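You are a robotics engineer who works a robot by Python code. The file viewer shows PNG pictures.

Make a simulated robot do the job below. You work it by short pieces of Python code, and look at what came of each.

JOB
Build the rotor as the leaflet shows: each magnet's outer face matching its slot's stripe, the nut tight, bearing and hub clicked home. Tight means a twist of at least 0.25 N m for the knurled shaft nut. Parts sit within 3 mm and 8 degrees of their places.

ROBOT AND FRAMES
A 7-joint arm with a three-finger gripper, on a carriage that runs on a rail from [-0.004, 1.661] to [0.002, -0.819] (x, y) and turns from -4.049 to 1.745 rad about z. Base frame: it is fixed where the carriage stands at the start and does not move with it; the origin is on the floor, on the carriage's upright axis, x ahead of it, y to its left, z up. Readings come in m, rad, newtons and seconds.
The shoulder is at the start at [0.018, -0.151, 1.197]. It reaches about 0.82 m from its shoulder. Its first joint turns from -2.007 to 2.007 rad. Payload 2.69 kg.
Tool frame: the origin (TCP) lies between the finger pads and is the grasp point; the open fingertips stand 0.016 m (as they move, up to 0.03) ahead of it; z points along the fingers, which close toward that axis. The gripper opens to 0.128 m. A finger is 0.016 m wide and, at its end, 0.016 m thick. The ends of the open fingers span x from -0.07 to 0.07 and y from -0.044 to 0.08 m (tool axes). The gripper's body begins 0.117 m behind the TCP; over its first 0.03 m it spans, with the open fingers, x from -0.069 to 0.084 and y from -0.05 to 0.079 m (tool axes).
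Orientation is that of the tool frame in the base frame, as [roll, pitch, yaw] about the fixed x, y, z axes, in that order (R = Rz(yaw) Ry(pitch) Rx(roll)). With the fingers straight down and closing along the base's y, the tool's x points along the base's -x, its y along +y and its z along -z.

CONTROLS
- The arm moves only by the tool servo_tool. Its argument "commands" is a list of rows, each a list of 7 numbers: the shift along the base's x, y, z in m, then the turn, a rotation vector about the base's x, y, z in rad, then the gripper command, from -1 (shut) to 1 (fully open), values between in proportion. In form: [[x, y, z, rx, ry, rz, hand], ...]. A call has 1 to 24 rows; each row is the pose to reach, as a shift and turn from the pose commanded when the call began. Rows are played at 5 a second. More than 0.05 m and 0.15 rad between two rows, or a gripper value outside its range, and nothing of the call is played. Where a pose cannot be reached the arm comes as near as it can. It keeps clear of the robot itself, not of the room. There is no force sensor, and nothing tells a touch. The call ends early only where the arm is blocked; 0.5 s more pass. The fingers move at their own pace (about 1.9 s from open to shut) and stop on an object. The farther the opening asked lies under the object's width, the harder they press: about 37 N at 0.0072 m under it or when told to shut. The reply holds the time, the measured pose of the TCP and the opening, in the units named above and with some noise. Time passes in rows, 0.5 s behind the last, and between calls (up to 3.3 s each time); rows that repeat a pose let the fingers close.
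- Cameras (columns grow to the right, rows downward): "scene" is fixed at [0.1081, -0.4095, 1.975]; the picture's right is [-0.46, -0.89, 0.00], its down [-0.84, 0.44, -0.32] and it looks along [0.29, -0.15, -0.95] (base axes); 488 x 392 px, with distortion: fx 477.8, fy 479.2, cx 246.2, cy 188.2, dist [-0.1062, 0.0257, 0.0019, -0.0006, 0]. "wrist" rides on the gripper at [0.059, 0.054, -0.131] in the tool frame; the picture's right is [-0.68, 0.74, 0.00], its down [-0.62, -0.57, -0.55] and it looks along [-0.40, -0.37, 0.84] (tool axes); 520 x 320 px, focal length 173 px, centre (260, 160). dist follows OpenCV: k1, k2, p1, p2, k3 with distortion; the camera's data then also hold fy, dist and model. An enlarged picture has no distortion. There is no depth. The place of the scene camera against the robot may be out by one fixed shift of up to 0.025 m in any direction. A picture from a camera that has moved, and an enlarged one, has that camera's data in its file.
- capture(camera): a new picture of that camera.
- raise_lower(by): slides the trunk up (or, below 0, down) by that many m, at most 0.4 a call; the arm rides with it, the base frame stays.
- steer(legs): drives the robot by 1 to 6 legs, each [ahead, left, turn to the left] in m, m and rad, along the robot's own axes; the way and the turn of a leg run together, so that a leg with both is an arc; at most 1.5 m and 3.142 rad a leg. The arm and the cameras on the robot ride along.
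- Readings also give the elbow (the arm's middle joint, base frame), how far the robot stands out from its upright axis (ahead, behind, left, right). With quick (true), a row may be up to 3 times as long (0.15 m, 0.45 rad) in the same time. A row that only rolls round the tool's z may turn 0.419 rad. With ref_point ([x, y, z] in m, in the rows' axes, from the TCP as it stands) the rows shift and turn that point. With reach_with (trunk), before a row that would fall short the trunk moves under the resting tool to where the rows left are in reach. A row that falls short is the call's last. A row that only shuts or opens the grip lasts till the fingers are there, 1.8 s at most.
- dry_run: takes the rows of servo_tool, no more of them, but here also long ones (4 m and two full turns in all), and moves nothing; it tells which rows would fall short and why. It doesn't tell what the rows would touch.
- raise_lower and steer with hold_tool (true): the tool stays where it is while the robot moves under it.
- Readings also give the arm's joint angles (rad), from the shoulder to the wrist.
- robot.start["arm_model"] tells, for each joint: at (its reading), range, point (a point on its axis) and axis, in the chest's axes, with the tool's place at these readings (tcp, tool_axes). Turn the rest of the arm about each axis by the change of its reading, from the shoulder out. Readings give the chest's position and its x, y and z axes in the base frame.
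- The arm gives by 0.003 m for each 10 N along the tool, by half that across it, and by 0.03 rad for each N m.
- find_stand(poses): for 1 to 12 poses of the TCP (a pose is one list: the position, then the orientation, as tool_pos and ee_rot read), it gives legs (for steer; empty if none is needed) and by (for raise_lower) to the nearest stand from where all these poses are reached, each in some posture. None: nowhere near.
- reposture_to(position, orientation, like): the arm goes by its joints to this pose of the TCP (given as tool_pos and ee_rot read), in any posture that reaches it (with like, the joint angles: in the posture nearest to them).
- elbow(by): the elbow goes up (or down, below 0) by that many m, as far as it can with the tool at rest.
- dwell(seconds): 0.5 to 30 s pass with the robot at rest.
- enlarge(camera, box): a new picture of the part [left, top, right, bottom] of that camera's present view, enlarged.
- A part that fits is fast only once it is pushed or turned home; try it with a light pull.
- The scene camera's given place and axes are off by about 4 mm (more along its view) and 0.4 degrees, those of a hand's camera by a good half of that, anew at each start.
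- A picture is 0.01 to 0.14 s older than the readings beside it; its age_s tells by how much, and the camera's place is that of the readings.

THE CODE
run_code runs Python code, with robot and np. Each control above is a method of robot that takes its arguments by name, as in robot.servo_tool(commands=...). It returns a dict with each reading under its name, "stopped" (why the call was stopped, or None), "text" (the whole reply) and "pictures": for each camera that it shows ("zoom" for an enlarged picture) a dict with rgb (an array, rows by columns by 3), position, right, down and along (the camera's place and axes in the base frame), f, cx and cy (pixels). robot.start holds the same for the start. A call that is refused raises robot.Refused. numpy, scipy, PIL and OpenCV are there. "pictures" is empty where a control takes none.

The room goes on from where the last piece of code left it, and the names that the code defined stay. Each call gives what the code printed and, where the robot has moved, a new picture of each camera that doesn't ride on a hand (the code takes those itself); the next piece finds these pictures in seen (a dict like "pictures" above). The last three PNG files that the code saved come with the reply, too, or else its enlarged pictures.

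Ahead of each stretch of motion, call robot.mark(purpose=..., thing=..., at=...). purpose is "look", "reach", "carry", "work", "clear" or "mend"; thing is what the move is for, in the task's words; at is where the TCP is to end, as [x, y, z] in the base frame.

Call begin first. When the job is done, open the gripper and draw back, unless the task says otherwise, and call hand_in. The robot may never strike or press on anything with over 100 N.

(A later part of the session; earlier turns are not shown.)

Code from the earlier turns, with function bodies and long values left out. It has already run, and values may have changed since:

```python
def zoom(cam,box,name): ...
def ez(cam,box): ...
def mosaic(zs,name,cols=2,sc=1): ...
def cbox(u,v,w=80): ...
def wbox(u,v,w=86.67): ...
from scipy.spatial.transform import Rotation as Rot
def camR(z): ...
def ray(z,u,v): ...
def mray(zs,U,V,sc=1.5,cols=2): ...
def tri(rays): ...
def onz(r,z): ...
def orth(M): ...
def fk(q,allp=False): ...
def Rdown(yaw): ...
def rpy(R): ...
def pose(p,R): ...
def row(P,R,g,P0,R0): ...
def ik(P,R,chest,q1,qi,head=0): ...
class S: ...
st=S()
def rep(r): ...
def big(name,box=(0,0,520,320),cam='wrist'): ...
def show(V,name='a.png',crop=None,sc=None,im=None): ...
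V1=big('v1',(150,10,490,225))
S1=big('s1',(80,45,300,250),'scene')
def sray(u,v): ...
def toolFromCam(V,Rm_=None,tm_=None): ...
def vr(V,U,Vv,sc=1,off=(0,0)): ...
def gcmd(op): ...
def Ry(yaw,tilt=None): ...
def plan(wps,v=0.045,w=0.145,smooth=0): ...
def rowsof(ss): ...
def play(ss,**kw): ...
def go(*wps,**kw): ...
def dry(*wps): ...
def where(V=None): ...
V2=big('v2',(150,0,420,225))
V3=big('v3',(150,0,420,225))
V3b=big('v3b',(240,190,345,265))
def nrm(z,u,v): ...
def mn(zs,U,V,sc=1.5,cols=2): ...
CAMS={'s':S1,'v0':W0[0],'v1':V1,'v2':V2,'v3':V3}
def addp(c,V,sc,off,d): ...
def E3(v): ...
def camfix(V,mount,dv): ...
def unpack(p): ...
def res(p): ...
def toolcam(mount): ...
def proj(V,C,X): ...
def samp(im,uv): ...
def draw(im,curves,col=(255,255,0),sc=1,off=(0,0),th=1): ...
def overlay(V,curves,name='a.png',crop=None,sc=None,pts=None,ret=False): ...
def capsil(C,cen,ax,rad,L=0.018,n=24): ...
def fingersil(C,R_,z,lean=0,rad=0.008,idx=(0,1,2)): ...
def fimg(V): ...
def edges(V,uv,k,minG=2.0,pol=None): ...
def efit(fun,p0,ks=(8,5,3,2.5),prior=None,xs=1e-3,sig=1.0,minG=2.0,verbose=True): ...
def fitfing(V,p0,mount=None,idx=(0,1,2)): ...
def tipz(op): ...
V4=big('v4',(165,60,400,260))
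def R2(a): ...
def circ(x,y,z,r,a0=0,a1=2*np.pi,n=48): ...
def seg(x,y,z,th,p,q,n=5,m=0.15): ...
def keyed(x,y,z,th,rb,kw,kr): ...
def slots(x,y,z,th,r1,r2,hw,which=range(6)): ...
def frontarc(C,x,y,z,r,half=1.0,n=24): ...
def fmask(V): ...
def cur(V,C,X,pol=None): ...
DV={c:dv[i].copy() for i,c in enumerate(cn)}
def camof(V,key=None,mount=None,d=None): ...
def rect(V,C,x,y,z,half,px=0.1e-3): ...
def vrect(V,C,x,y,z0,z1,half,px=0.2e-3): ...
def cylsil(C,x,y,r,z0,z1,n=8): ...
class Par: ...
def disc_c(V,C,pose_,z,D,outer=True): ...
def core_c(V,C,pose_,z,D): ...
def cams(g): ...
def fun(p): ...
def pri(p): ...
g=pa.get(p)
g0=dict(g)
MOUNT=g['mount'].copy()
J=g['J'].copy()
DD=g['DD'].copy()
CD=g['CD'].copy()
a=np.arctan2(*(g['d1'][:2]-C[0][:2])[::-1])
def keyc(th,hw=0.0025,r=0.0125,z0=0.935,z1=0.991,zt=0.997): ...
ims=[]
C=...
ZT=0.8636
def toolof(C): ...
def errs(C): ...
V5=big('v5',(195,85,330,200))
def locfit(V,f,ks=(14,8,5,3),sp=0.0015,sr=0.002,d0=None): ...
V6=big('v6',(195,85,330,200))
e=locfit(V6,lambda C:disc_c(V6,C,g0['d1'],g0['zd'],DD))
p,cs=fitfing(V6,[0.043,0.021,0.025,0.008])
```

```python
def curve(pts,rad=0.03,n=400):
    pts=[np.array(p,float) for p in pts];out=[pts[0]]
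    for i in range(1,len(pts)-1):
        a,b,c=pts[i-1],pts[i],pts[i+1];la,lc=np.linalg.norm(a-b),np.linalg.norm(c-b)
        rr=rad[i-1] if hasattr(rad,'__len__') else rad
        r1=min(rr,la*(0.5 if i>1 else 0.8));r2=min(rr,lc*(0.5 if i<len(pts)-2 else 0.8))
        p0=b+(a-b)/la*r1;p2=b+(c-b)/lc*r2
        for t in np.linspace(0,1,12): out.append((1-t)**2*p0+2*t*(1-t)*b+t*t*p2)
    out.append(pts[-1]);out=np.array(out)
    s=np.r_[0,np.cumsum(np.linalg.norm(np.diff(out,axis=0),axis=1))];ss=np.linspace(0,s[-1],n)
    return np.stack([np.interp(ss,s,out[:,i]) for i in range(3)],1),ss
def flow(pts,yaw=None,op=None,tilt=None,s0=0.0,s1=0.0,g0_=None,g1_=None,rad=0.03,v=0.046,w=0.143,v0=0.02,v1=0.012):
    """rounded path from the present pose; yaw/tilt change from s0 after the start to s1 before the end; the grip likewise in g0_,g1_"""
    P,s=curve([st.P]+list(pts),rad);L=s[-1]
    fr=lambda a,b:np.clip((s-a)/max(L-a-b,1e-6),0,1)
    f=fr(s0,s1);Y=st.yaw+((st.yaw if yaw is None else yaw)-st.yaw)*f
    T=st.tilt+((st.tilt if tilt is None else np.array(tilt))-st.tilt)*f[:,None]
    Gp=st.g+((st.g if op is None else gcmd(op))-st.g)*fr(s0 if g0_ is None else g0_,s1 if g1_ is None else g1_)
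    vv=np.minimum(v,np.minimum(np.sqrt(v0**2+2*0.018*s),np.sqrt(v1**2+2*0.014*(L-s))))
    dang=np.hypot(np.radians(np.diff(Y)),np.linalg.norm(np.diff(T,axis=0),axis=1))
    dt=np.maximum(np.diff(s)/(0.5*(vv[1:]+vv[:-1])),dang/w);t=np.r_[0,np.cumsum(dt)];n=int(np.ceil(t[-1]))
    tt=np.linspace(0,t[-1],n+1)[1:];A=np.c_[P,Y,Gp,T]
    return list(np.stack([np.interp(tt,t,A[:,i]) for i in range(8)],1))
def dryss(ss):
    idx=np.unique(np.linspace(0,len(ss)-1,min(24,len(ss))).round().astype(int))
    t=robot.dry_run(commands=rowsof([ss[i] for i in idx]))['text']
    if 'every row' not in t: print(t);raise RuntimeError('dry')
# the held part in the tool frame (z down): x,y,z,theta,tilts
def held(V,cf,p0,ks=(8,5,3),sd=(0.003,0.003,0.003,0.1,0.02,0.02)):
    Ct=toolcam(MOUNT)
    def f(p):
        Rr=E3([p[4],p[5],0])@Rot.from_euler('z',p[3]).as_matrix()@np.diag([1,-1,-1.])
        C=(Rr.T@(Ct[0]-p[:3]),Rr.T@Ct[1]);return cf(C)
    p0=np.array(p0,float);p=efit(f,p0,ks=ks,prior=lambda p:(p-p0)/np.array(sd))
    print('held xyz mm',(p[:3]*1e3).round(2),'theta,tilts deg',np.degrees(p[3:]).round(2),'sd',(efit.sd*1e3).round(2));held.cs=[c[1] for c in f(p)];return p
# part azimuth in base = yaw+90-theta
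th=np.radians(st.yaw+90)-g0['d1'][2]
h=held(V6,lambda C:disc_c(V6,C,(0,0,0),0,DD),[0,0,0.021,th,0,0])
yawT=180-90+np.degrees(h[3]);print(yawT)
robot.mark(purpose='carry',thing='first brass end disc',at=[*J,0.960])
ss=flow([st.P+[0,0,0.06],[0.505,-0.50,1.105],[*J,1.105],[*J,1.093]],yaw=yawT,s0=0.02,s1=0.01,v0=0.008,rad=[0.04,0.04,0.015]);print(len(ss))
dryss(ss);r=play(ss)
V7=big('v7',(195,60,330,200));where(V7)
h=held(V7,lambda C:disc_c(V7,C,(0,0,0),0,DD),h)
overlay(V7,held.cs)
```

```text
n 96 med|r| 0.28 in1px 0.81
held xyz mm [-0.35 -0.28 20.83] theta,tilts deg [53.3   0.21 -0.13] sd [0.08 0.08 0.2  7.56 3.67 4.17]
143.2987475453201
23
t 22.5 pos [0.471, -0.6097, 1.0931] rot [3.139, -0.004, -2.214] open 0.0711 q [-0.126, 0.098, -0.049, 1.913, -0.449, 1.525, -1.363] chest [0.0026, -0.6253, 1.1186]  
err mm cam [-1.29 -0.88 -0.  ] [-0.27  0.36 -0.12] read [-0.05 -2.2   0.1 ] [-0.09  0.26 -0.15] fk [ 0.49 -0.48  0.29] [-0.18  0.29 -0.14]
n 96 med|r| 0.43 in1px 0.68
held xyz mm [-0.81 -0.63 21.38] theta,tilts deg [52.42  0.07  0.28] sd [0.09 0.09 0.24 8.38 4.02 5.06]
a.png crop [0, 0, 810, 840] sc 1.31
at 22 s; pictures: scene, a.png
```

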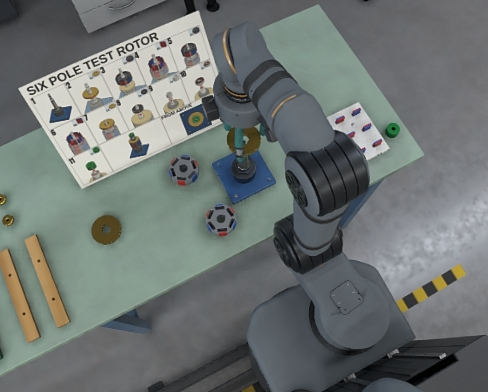

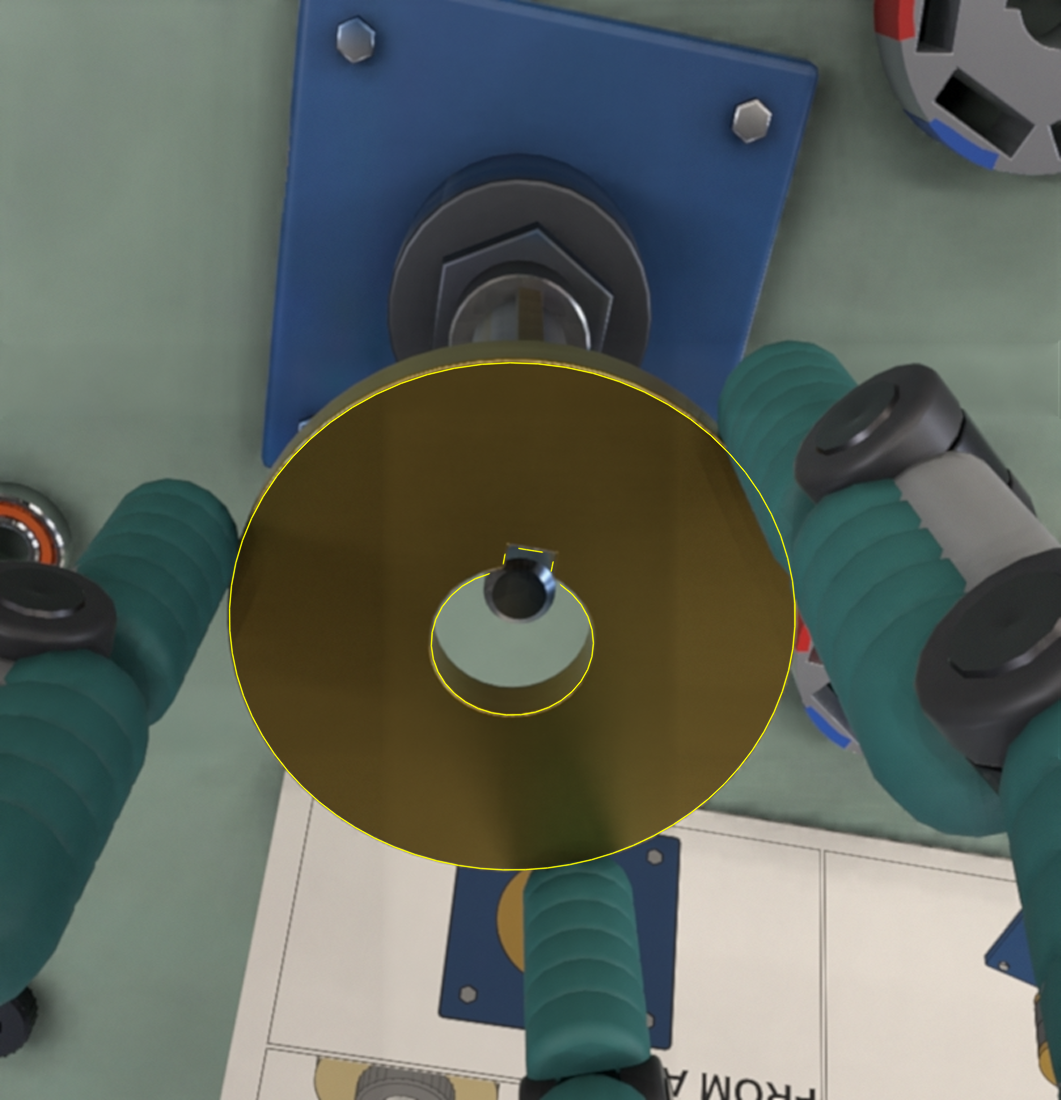

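```python
ss=flow([[J[0]+0.0003,J[1]+0.0012,1.08],[J[0]+0.0003,J[1]+0.0012,1.044]],v=0.018,v0=0.01,v1=0.008);print(len(ss))
r=play(ss)
V8=big('v8',(195,40,330,200));where(V8)
h=held(V8,lambda C:disc_c(V8,C,(0,0,0),0,DD),[-0.0004,-0.0003,0.0208,h[3],0,0])
# model of the jig's boss from the calibrated views
def hexc(x,y,z,th,af,m=0.15,n=6): return [seg(x,y,z,th+i*np.pi/3,(af,-af*0.577),(af,af*0.577),n,m) for i in range(6)]
ims=[rect(V,camof(V),*J,0.908,0.036,0.15e-3) for V in (V2,S1,V3)]+[rect(V,camof(V),*J,0.8787,0.064,0.128/480) for V in (V2,S1,V3)]
mosaic(ims,'b.png',3)
overlay(V8,held.cs)
```

```text
4
t 23.6 pos [0.4704, -0.6066, 1.0452] rot [3.138, -0.006, -2.217] open 0.0711 q [-0.141, 0.119, -0.009, 2.077, -0.356, 1.269, -1.272] chest [0.0025, -0.6253, 1.1187]  
err mm cam [-1.49 -0.87  1.16] [-0.22  0.24 -0.27] read [-0.95 -0.3   1.2 ] [-0.15  0.37 -0.32] fk [-0.26 -0.83  1.87] [-0.16  0.26 -0.34]
n 89 med|r| 0.33 in1px 0.74
held xyz mm [-0.79 -0.6  21.39] theta,tilts deg [53.81  0.1   0.44] sd [0.08 0.09 0.23 9.19 3.87 4.68]
a.png crop [0, 0, 809, 960] sc 1.146
at 24 s; pictures: scene, b.png, a.png
```

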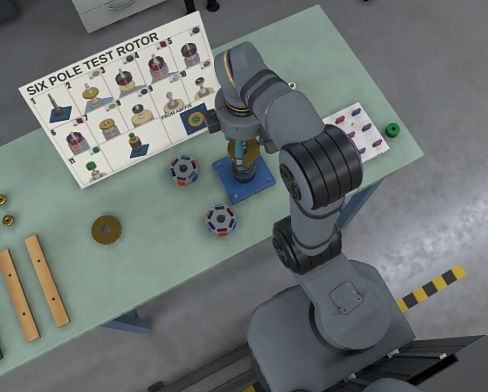

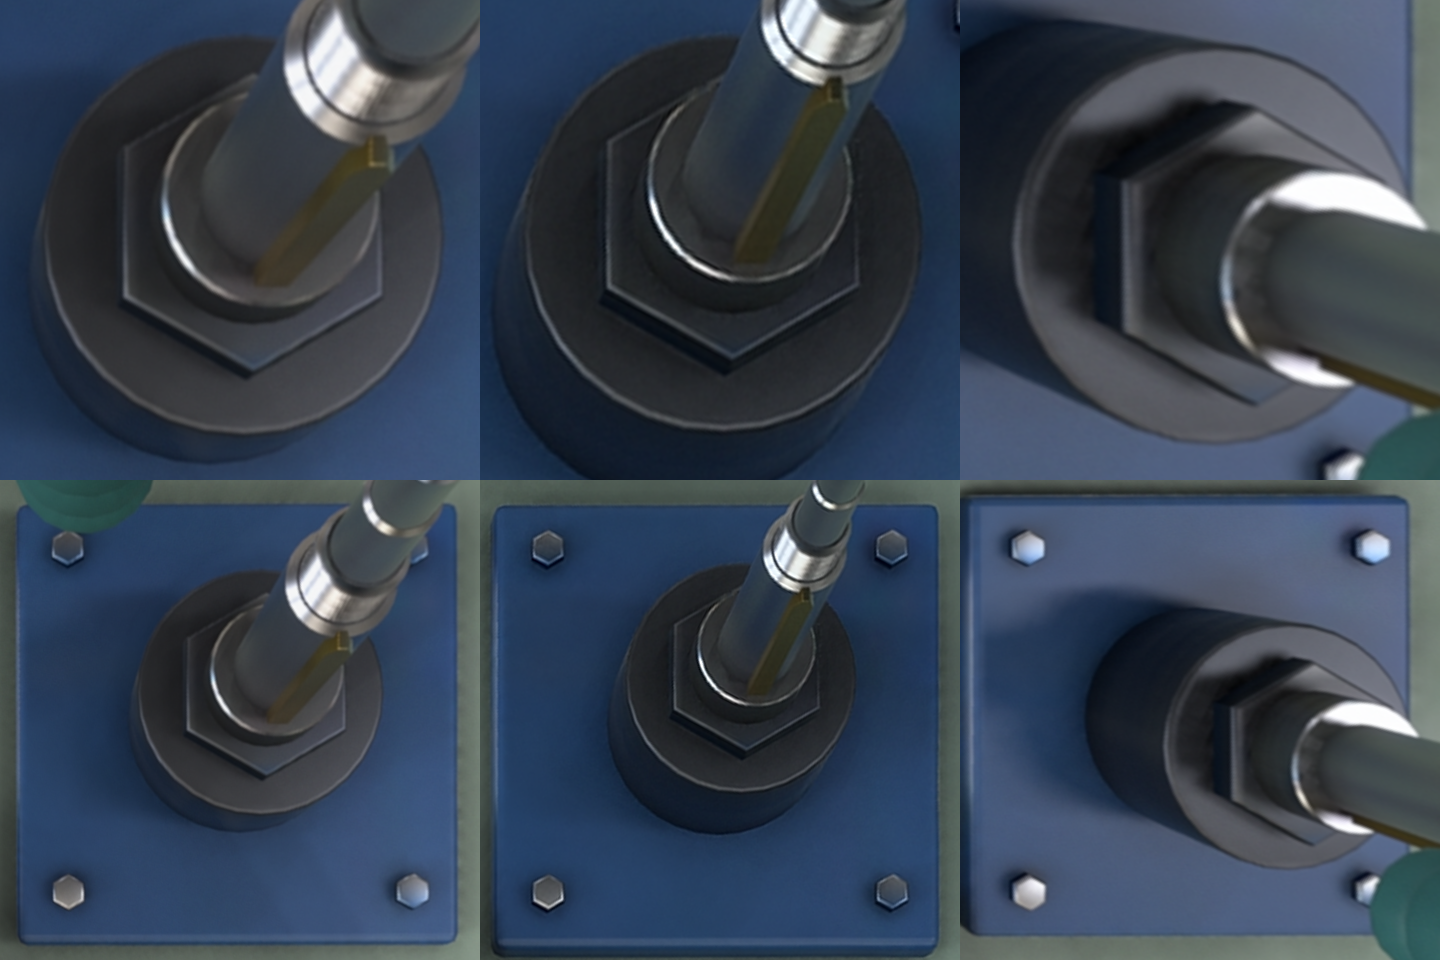

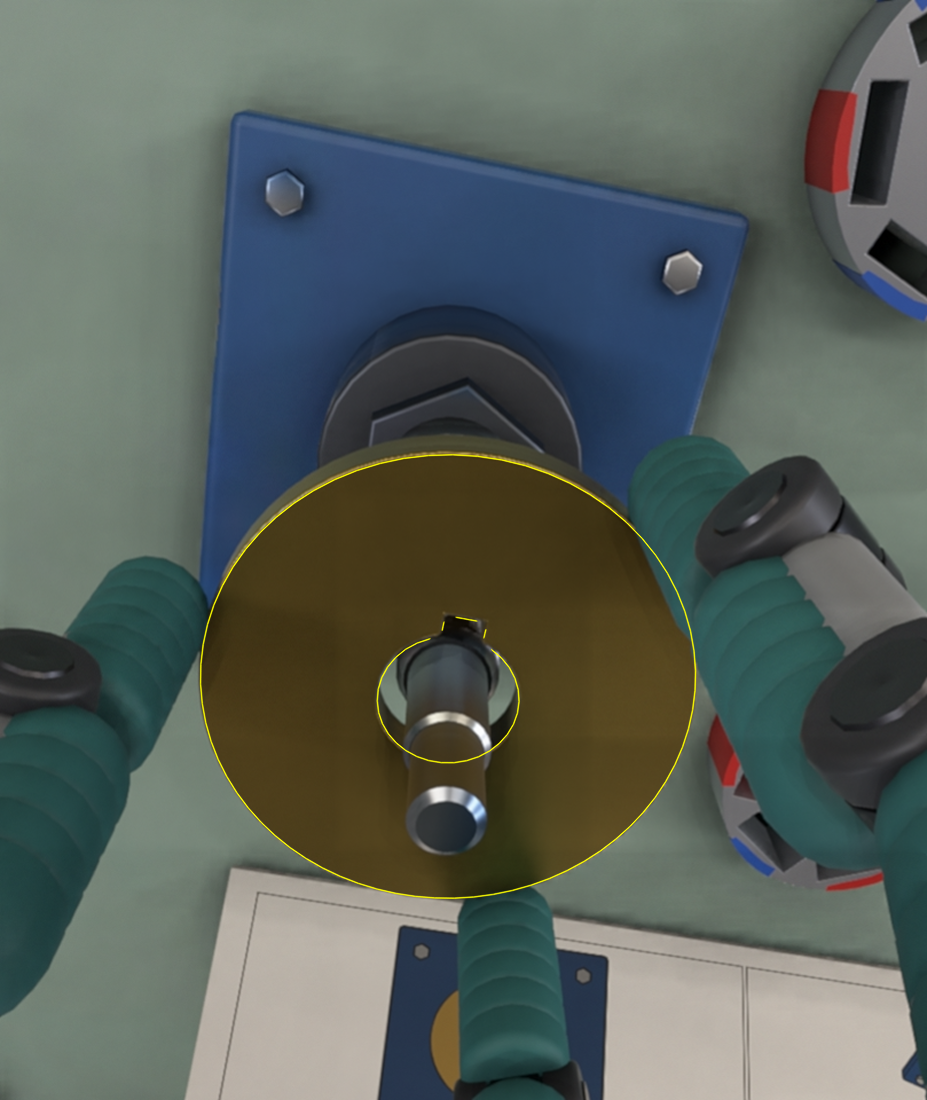

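```python
def jig_c(V,C,q,parts=('bolt','tip','boss'),bolts=range(4)):
    o=[]
    if 'bolt' in parts:
        for i in bolts:
            sx,sy=[(-1,1),(1,1),(1,-1),(-1,-1)][i]
            o+=[cur(V,C,c) for c in hexc(J[0]+sx*q[0],J[1]+sy*q[0],q[1],np.pi/6,q[2],0.25,3)]
    if 'tip' in parts:
        o+=[cur(V,C,circ(*J,q[3],q[4],n=30)),cur(V,C,frontarc(C,*J,q[5],q[6],1.2,14))]
        o+=[cur(V,C,x) for x in cylsil(C,*J,0.0049,1.041,1.052,6)]
    if 'boss' in parts: o+=[cur(V,C,frontarc(C,*J,q[7],q[8],1.2,24))]
    return o
q=np.array([0.046,0.8785,0.0041,1.0555,0.0036,1.0540,0.005,0.9075,0.0298])
VS=[(V2,(0,1,3)),(S1,range(4)),(V3,(0,1,2))]
def f(q): return sum([jig_c(V,camof(V),q,('bolt','boss') if V is V3 else ('bolt','tip','boss'),b) for V,b in VS],[])+jig_c(V3b,camof(V3b),q,('tip',))
JQ=efit(f,q,ks=(3,2.5,2));print(JQ*1e3,efit.sd*1e3)
def readprior(V):
    L=V['log'];p,R=toolof(camof(V,d=np.zeros(6)))
    return np.r_[0.5*(np.array(L['tool_pos'])-p),0.5*Rot.from_matrix(Rot.from_euler('xyz',L['ee_rot']).as_matrix()@R.T).as_rotvec()]
def locfit(V,f,ks=(10,6,4,2.5),sp=0.0007,sr=0.0015,d0=None):
    m0=readprior(V)
    d=efit(lambda d:f(camof(V,d=d)),m0 if d0 is None else d0,ks=ks,prior=lambda d:(d-m0)/np.r_[[sp]*3,[sr]*3]);DV[V['name']]=d
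    e=errs(camof(V)) if V['Pcmd'] is st.P else (toolof(camof(V))[0]-V['Pcmd'],Rot.from_matrix(toolof(camof(V))[1]@V['Rcmd'].T).as_rotvec())
    print('vs readings',((d-m0)*1e3).round(2),'sd',(efit.sd[:3]*1e3).round(2),'TCP-cmd mm',(e[0]*1e3).round(2),'deg',np.degrees(e[1]).round(2));locfit.cs=[c[1] for c in f(camof(V))];return e
e=locfit(V7,lambda C:jig_c(V7,C,JQ,('bolt','boss'),(0,3))+[cur(V7,C,circ(*J,JQ[3],JQ[4],n=30))]+core_c(V7,C,g0['cB'],g0['zc'],CD))
e=locfit(V8,lambda C:jig_c(V8,C,JQ,bolts=(0,3))+core_c(V8,C,g0['cB'],g0['zc'],CD))
def heldworld(V,h,dz=0):
    p,R=toolof(camof(V));Rr=E3([h[4],h[5],0])@Rot.from_euler('z',h[3]).as_matrix()@np.diag([1,-1,-1.]);Rw=R@Rr
    c=p+R@h[:3]+Rw[:,2]*dz;print('part at',c,'off axis mm',((c[:2]-J)*1e3).round(2),'az',round(np.degrees(np.arctan2(Rw[1,0],Rw[0,0])),2),'up',Rw[:,2]);return c,Rw
heldworld(V8,h);heldworld(V8,np.r_[-0.00035,-0.00028,0.0208,h[3],0,0])
overlay(V8,locfit.cs)
```

```text
n 398 med|r| 0.30 in1px 0.92
[  45.8584  879.0395    4.0945 1055.6709    3.7293 1054.5308    5.0292  910.0623   29.34  ] [0.0358 0.133  0.0366 0.0706 0.0377 0.1719 0.1003 0.2901 0.1017]
n 124 med|r| 0.25 in1px 0.96
vs readings [-0.26  0.42 -0.41 -1.03  0.51 -0.8 ] sd [0.18 0.08 0.29] TCP-cmd mm [-0.93 -1.11 -0.37] deg [-0.24  0.34 -0.18]
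n 145 med|r| 0.24 in1px 0.96
vs readings [-0.52 -0.8  -0.38 -0.9   0.85 -0.62] sd [0.14 0.04 0.23] TCP-cmd mm [-1.76 -1.39  0.81] deg [-0.24  0.36 -0.33]
part at [ 0.4704 -0.6075  1.0234] off axis mm [-0.64 -0.01] az 179.16 up [0.0095 0.0113 0.9999]
part at [ 0.4699 -0.6077  1.024 ] off axis mm [-1.15 -0.16] az 179.16 up [0.0062 0.0041 1.    ]
a.png crop [0, 0, 809, 960] sc 1.146
at 24 s; pictures: a.png
```

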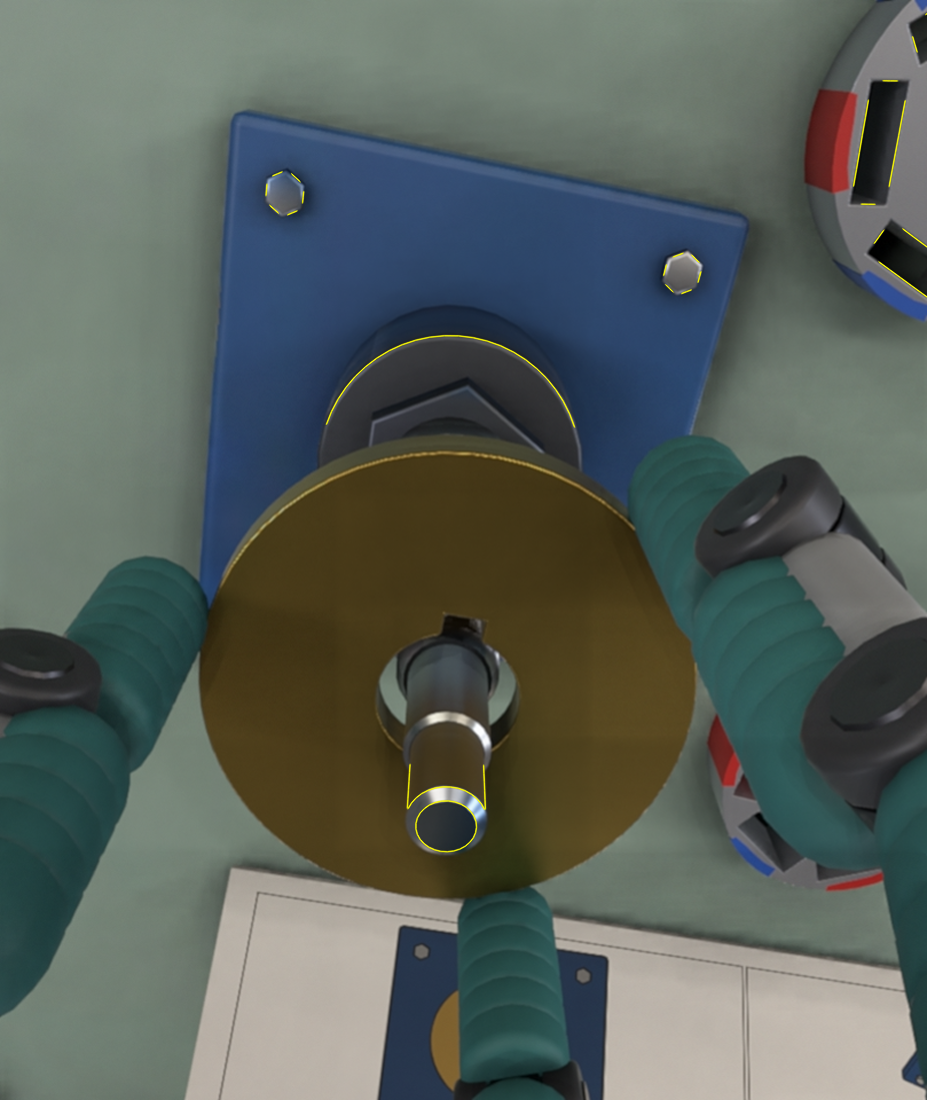

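```python
def f(q): return [cur(V,camof(V),frontarc(camof(V),*J,q[0],q[1],1.5,30)) for V in (V1,V2,V3,S1)]
print(efit(f,[0.931,0.0148],ks=(4,3,2)))
P_=st.P+[0.0008,0.0,0]
r=go(dict(P=[P_[0],P_[1],1.031],yaw=st.yaw+0.5,tilt=np.radians([0.24,-0.36,0]),n=2),dict(P=[P_[0],P_[1],1.013],v=0.004))
V9=big('v9',(195,30,330,260));where(V9)
h9=held(V9,lambda C:disc_c(V9,C,(0,0,0),0,DD),h)
e=locfit(V9,lambda C:jig_c(V9,C,JQ,('bolt','tip'),bolts=(0,3))+core_c(V9,C,g0['cB'],g0['zc'],CD));heldworld(V9,h9)
overlay(V9,locfit.cs+held.cs)
```

```text
n 120 med|r| 0.16 in1px 0.93
[0.9329 0.015 ]
t 25.3 pos [0.4713, -0.6059, 1.0128] rot [-3.14, 0.007, -2.201] open 0.0711 q [-0.143, 0.129, 0.031, 2.175, -0.288, 1.089, -1.243] chest [0.0023, -0.6256, 1.1186]  
err mm cam [-2.17 -0.69  0.66] [-0.    0.04  0.2 ] read [-0.85  0.4  -0.2 ] [0.03 0.05 0.09] fk [-0.24 -0.64  1.58] [0.06 0.06 0.1 ]
n 83 med|r| 0.31 in1px 0.78
held xyz mm [-0.71 -0.58 21.25] theta,tilts deg [52.1  -0.12  0.49] sd [0.08 0.08 0.22 9.82 3.93 4.49]
n 87 med|r| 0.26 in1px 0.97
vs readings [ 0.07 -1.05  0.92  0.16  0.27 -0.95] sd [0.15 0.04 0.22] TCP-cmd mm [-1.45 -1.18  1.15] deg [0.02 0.06 0.09]
part at [ 0.4717 -0.6072  0.9929] off axis mm [0.65 0.35] az -178.21 up [0.0015 0.0011 1.    ]
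a.png crop [0, 0, 810, 1379] sc 0.798
at 25 s; pictures: scene, a.png
```

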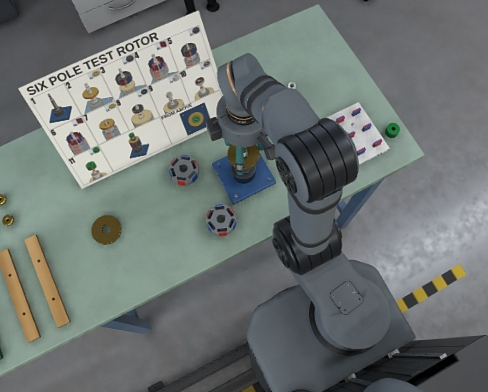

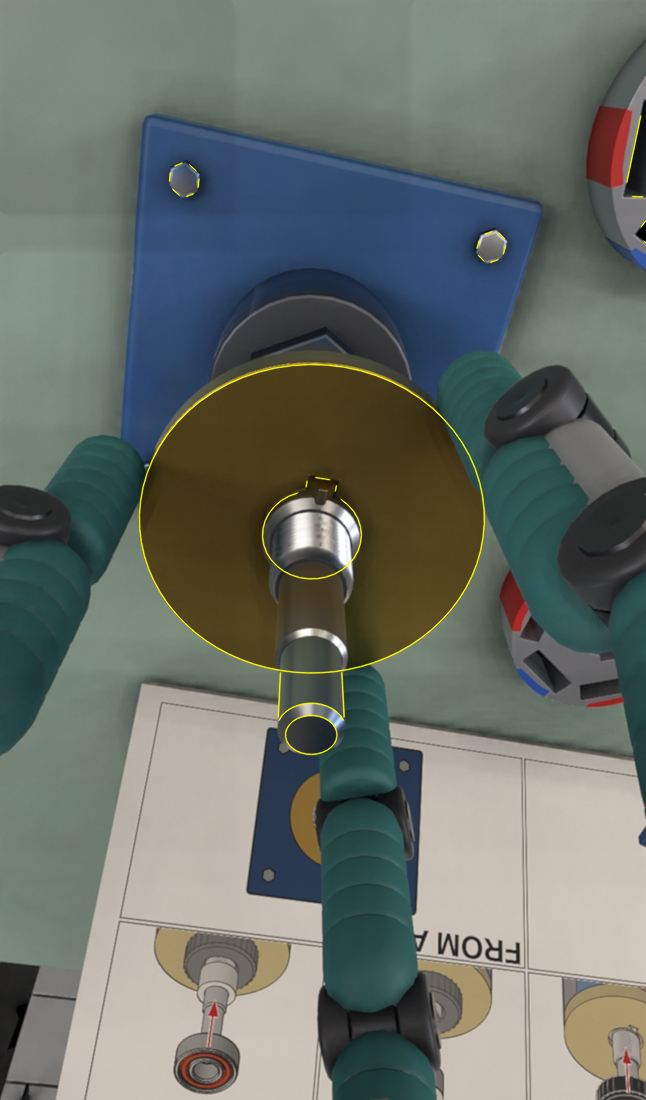

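```python
P_=st.P+[-0.0003,-0.0002,0]
ss=flow([[P_[0],P_[1],0.9602]],v=0.012,v0=0.006,v1=0.003)
r=play(ss)
V10=big('v10',(195,30,330,200));where(V10)
h10=held(V10,lambda C:disc_c(V10,C,(0,0,0),0,DD),h9)
e=locfit(V10,lambda C:jig_c(V10,C,JQ,('bolt',),bolts=(0,3))+core_c(V10,C,g0['cB'],g0['zc'],CD));heldworld(V10,h10)
overlay(V10,locfit.cs+held.cs)
```

```text
t 26.7 pos [0.471, -0.6068, 0.9623] rot [-3.141, 0.001, -2.202] open 0.0711 q [-0.157, 0.147, 0.15, 2.292, -0.211, 0.813, -1.161] chest [0.0001, -0.627, 1.1176]  
err mm cam [ 0.17 -0.21  1.83] [-0.24  0.23 -0.08] read [-0.85 -0.3   2.1 ] [-0.21  0.3   0.04] fk [-1.49 -1.77  0.78] [-0.17  0.28  0.04]
n 82 med|r| 0.26 in1px 0.82
held xyz mm [-0.72 -0.66 21.31] theta,tilts deg [52.22 -0.24  0.39] sd [0.08 0.08 0.22 8.55 4.06 4.28]
n 36 med|r| 0.26 in1px 0.97
vs readings [-0.71 -0.58 -0.13 -0.16  0.26 -0.81] sd [0.15 0.15 0.24] TCP-cmd mm [-1.05 -0.83  1.84] deg [-0.24  0.28 -0.07]
part at [ 0.4718 -0.6071  0.9407] off axis mm [0.74 0.36] az -178.49 up [0.0061 0.0029 1.    ]
a.png crop [0, 0, 809, 1020] sc 1.078
at 27 s; pictures: scene, a.png
```

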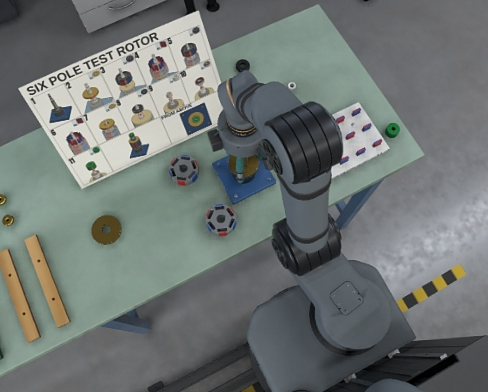

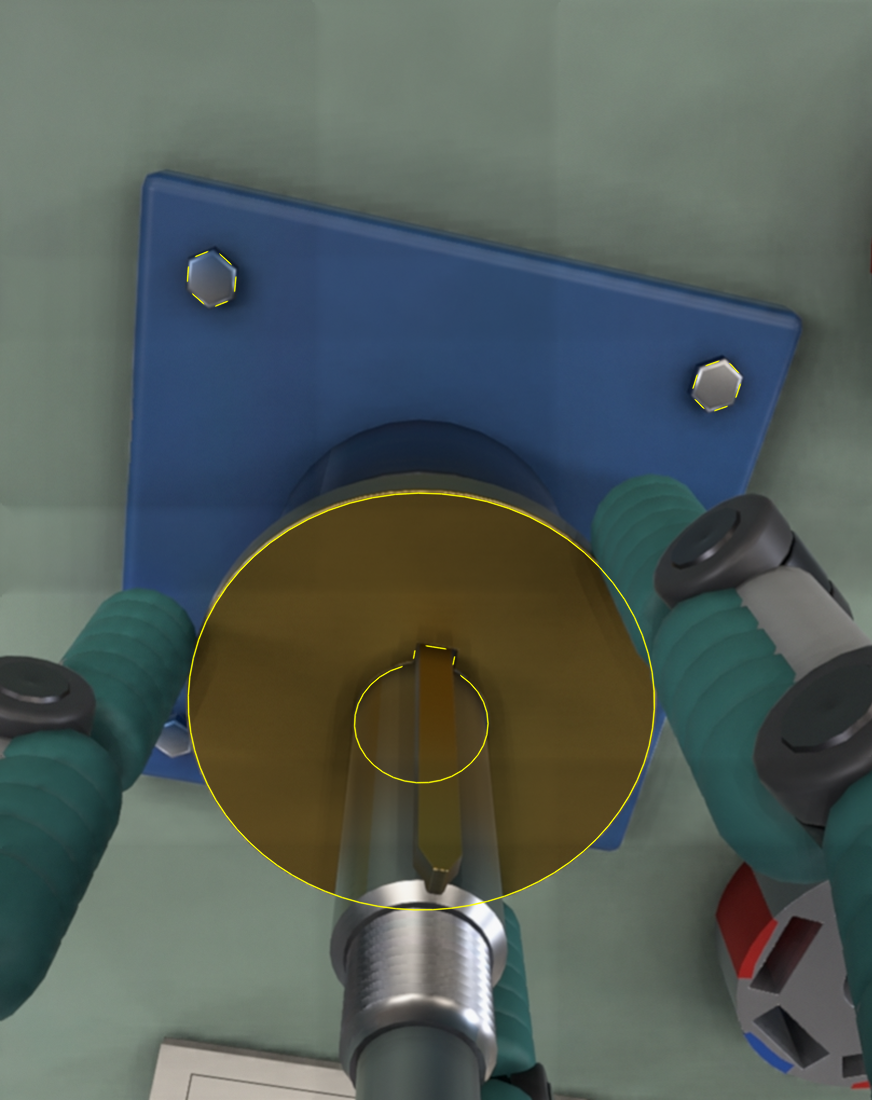

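```python
robot.mark(purpose='clear',thing='first brass end disc',at=[*J,1.0])
r=go(dict(op=0.090))
cB=g0['cB']
robot.mark(purpose='reach',thing='first rotor core',at=[cB[0],cB[1],0.898])
ss=flow([[*st.P[:2],1.01],[cB[0],cB[1],1.0],[cB[0],cB[1],0.925]],v0=0.012,v1=0.012,rad=0.03);print(len(ss))
dryss(ss);r=play(ss)
V=big('v11',(195,60,400,200));where(V)
e=locfit(V,lambda C:core_c(V,C,cB,g0['zc'],CD))
overlay(V,locfit.cs)
```

```text
t 27.5 pos [0.4731, -0.6058, 0.9591] rot [-3.141, 0.011, -2.203] open 0.0903 q [-0.154, 0.147, 0.15, 2.297, -0.194, 0.801, -1.171] chest [0.0006, -0.6266, 1.1174]  
7
t 29.7 pos [0.387, -0.5028, 0.9219] rot [-3.141, 0.008, -2.203] open 0.0903 q [-0.702, 0.565, 0.129, 2.564, -0.122, 0.513, -0.956] chest [0.0015, -0.6261, 1.1176]  
err mm cam [-1.12  0.27 -1.21] [-0.13  0.07 -0.1 ] read [-1.04  0.56 -3.1 ] [ 0.11  0.06 -0.02] fk [-0.33  0.71 -1.65] [ 0.    0.04 -0.14]
n 147 med|r| 0.22 in1px 0.99
vs readings [ 0.05  0.08  0.58 -0.13 -0.4  -0.27] sd [0.09 0.07 0.16] TCP-cmd mm [-1.02  0.5  -1.58] deg [-0.02  0.04 -0.08]
a.png crop [0, 0, 1229, 840] sc 1.139
at 30 s; pictures: scene, a.png
```

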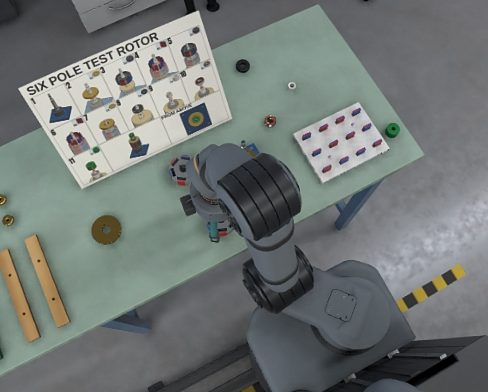

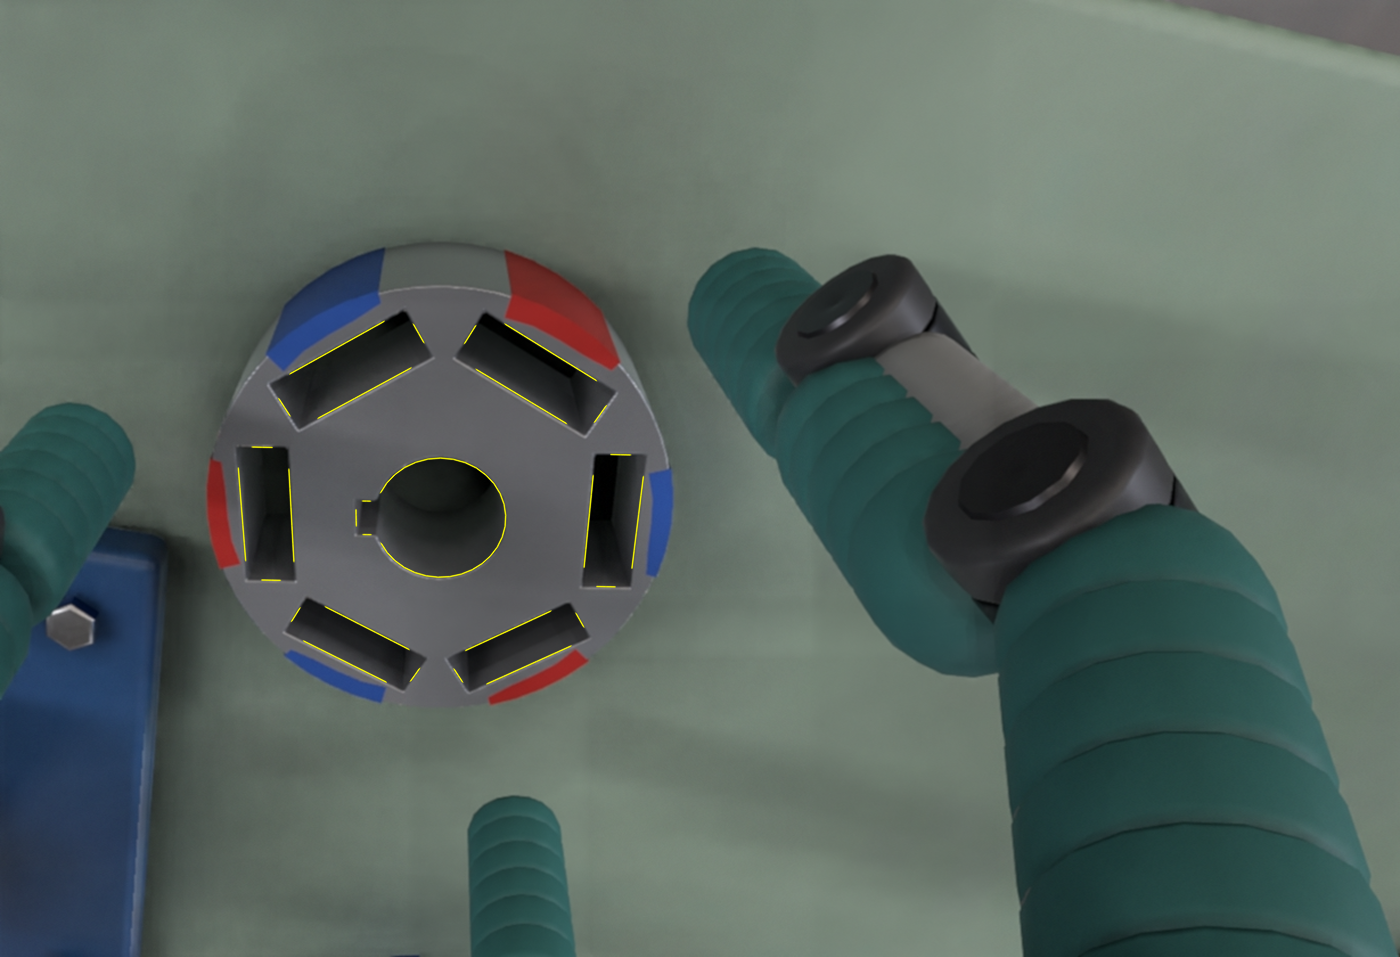

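```python
ss=flow([[cB[0]+0.0008,cB[1]-0.0004,0.8988]],op=0.082,v0=0.012,v1=0.006);dryss(ss)
ss+=plan([dict(P=ss[-1][:3],op=0.060)])[-1:]
r=play(ss)
V=big('v12',(195,85,330,200));where(V)
e=locfit(V,lambda C:core_c(V,C,cB,g0['zc'],CD))
h=held(V,lambda C:core_c(V,C,(0,0,0),0,CD),[0,0,0.009,np.radians(st.yaw+90)-cB[2],0,0])
overlay(V,held.cs)
```

```text
t 31.4 pos [0.3889, -0.503, 0.8961] rot [3.139, 0.006, -2.203] open 0.0712 q [-0.756, 0.658, 0.25, 2.573, -0.079, 0.365, -0.963] chest [0.0019, -0.6261, 1.1174]  
err mm cam [-0.99  0.37 -2.63] [-0.07  0.17  0.03] read [ 0.06  0.76 -2.7 ] [ 0.13  0.28 -0.02] fk [ 0.67  0.12 -2.11] [ 0.    0.21 -0.06]
n 147 med|r| 0.57 in1px 0.65
vs readings [-0.64 -0.4   0.63  0.56 -0.54 -2.24] sd [0.08 0.04 0.14] TCP-cmd mm [-1.11  0.19 -2.04] deg [ 0.06  0.19 -0.12]
n 148 med|r| 0.32 in1px 0.99
held xyz mm [-0.27 -0.09  7.97] theta,tilts deg [313.27  -0.24   0.3 ] sd [0.07 0.06 0.16 1.43 3.19 3.1 ]
a.png crop [0, 0, 810, 690] sc 1.594
at 31 s; pictures: scene, a.png
```

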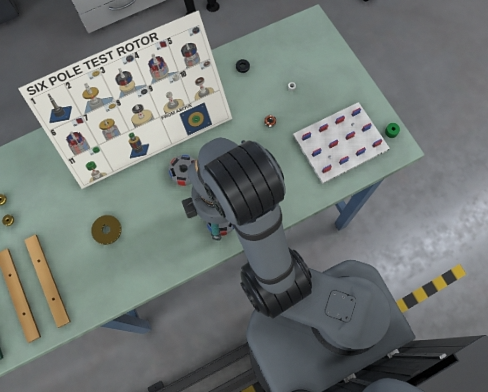

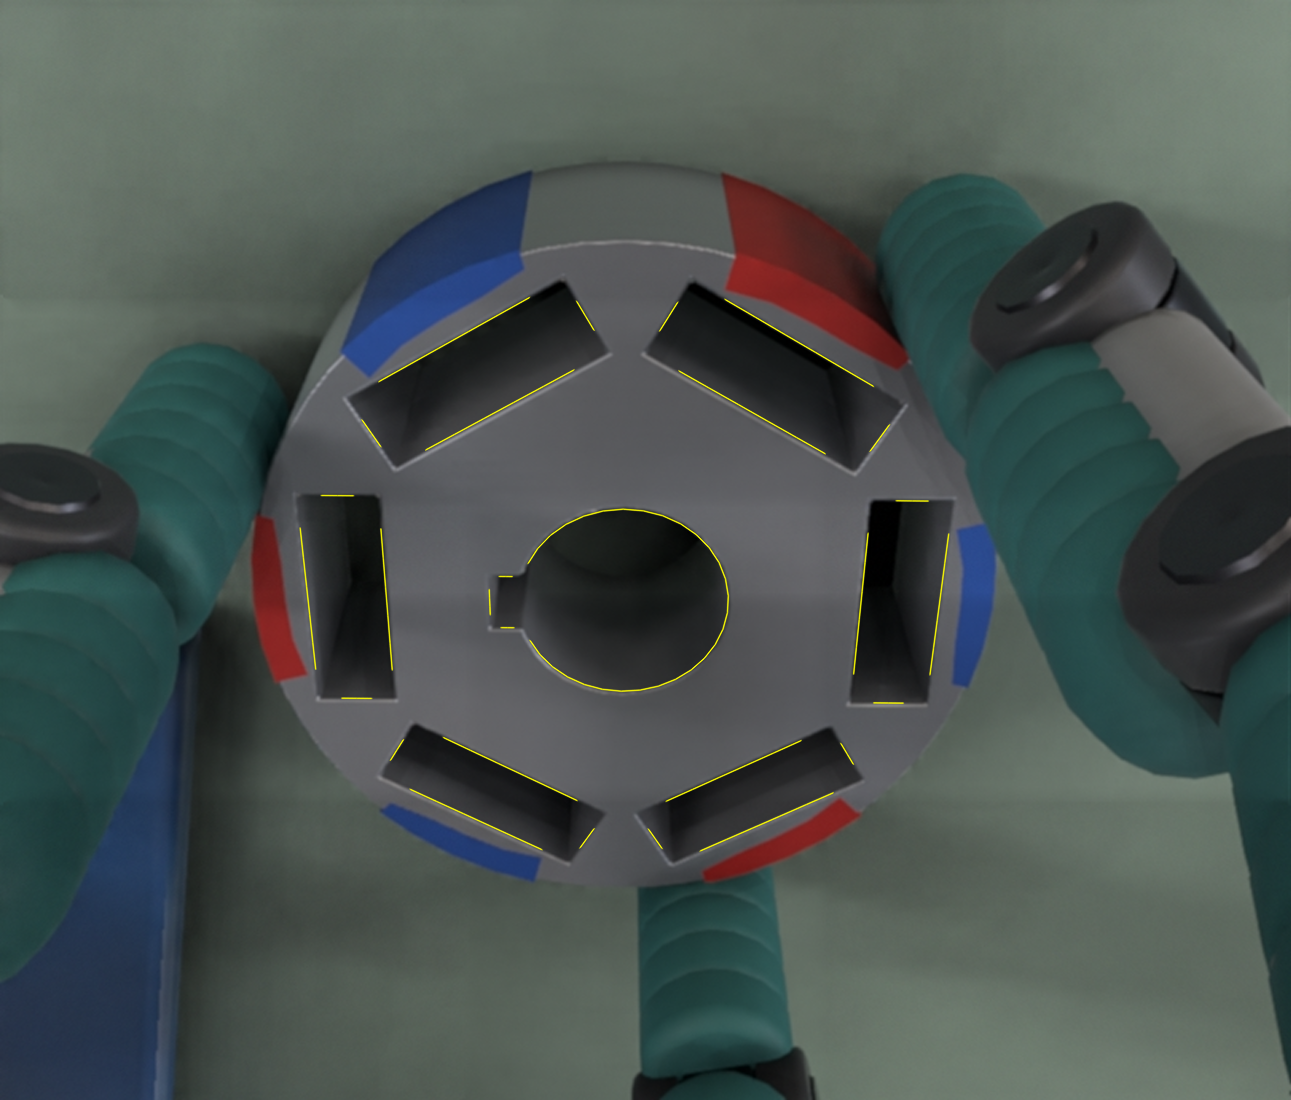

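```python
robot.mark(purpose='carry',thing='first rotor core',at=[*J,0.974])
yawT=90+np.degrees(h[3])-360
Jc=J+[0.0005,0.0005]
ss=flow([st.P+[0,0,0.06],[0.41,-0.53,1.118],[*Jc,1.118],[*Jc,1.049]],yaw=yawT,tilt=[0,0,0],s0=0.03,s1=0.05,v0=0.008,v1=0.008,rad=[0.04,0.04,0.016]);print(len(ss),[s[:3] for s in ss[-7:]])
ss=flow([st.P+[0,0,0.06],[0.41,-0.53,1.118],[*Jc,1.118],[*Jc,1.100]],yaw=yawT,tilt=[0,0,0],s0=0.03,s1=0.01,v0=0.008,v1=0.006,rad=[0.04,0.04,0.014])
last=ss[-1]
for z in (1.092,1.080,1.066,1.055,1.049): s_=last.copy();s_[2]=z;ss.append(s_)
dryss(ss);r=play(ss)
V=big('v13',(195,30,330,215));where(V)
h=held(V,lambda C:core_c(V,C,(0,0,0),0,CD),h)
e=locfit(V,lambda C:jig_c(V,C,JQ,('bolt','tip'),bolts=(0,1)));heldworld(V,h)
overlay(V,locfit.cs+held.cs)
```

```text
16 [array([ 0.4234, -0.5468,  1.1153]), array([ 0.438, -0.565,  1.118]), array([ 0.4527, -0.5835,  1.118 ]), array([ 0.4673, -0.6017,  1.116 ]), array([ 0.4716, -0.607 ,  1.0924]), array([ 0.4716, -0.607 ,  1.0638]), array([ 0.4716, -0.607 ,  1.049 ])]
t 35.8 pos [0.471, -0.6064, 1.0493] rot [3.141, -0.002, 2.33] open 0.0712 q [-0.789, 1.061, 0.171, 1.836, -0.377, 1.34, 0.145] chest [0.0033, -0.6245, 1.1187]  
err mm cam [ 1.5  -0.08 -0.61] [0.12 0.06 0.14] read [-0.55  0.6   0.3 ] [0.11 0.05 0.23] fk [ 0.7   2.29 -0.1 ] [0.03 0.07 0.15]
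n 146 med|r| 0.67 in1px 0.69
held xyz mm [0.02 0.08 7.38] theta,tilts deg [313.46   0.27   0.84] sd [0.07 0.07 0.17 1.81 3.62 3.63]
n 92 med|r| 0.34 in1px 0.88
vs readings [-1.12  1.1  -0.81  0.36  0.74 -0.31] sd [0.04 0.19 0.3 ] TCP-cmd mm [-0.65  1.37 -0.97] deg [0.13 0.1  0.17]
part at [ 0.4709 -0.6055  1.0406] off axis mm [-0.12  1.95] az 179.98 up [ 0.0152 -0.0098  0.9998]
a.png crop [0, 0, 809, 1109] sc 0.992
at 36 s; pictures: scene, a.png
```

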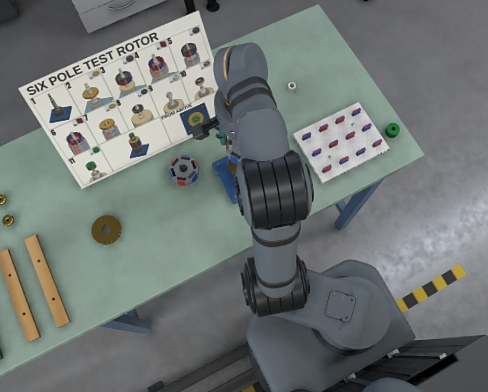

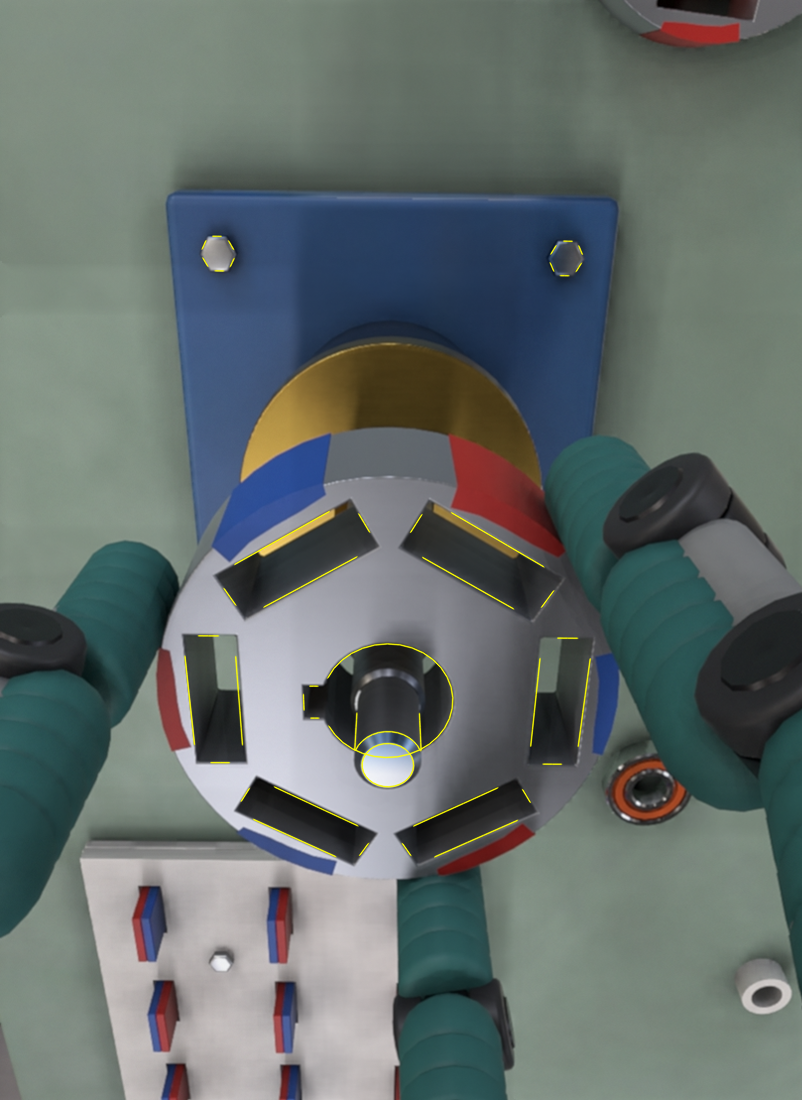

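```python
h=np.r_[-0.00027,-0.00009,0.00797,h[3],0,0];heldworld(V,h)
P_=st.P+[0.0001,-0.0017,0]
r=go(dict(P=[P_[0],P_[1],1.037],yaw=st.yaw-0.1,tilt=np.radians([-0.1,-0.1,0]),n=2),dict(P=[P_[0],P_[1],1.018],v=0.004))
V=big('v14',(195,30,330,240));where(V)
h2=held(V,lambda C:core_c(V,C,(0,0,0),0,CD),h)
e=locfit(V,lambda C:jig_c(V,C,JQ,('bolt','tip'),bolts=(0,1)));heldworld(V,h2);heldworld(V,h)
overlay(V,locfit.cs+held.cs)
```

```text
part at [ 0.471  -0.6059  1.0401] off axis mm [-0.05  1.63] az 179.97 up [ 0.0017 -0.0023  1.    ]
t 37.5 pos [0.4711, -0.6076, 1.0186] rot [-3.138, -0.005, 2.33] open 0.0712 q [-0.805, 1.086, 0.222, 1.899, -0.33, 1.206, 0.18] chest [0.0029, -0.6244, 1.1187]  
err mm cam [-0.62  0.8   0.91] [0.34 0.42 0.36] read [-0.55  1.1   0.6 ] [0.17 0.45 0.33] fk [1.1  2.53 1.2 ] [0.27 0.41 0.31]
n 137 med|r| 0.50 in1px 0.69
held xyz mm [0.07 0.07 7.41] theta,tilts deg [313.31  -0.07   0.6 ] sd [0.07 0.07 0.17 1.86 4.35 3.37]
n 87 med|r| 0.37 in1px 0.85
vs readings [ 0.57  0.38  0.06  1.28  0.25 -1.25] sd [0.04 0.17 0.26] TCP-cmd mm [-0.02  1.32  0.82] deg [0.33 0.45 0.28]
part at [ 0.4716 -0.6072  1.0114] off axis mm [0.54 0.25] az -179.87 up [ 0.0124 -0.0125  0.9998]
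part at [ 0.4717 -0.6076  1.0108] off axis mm [ 0.66 -0.1 ] az 179.98 up [ 0.0061 -0.004   1.    ]
a.png crop [0, 0, 810, 1259] sc 0.874
at 37 s; pictures: scene, a.png
```

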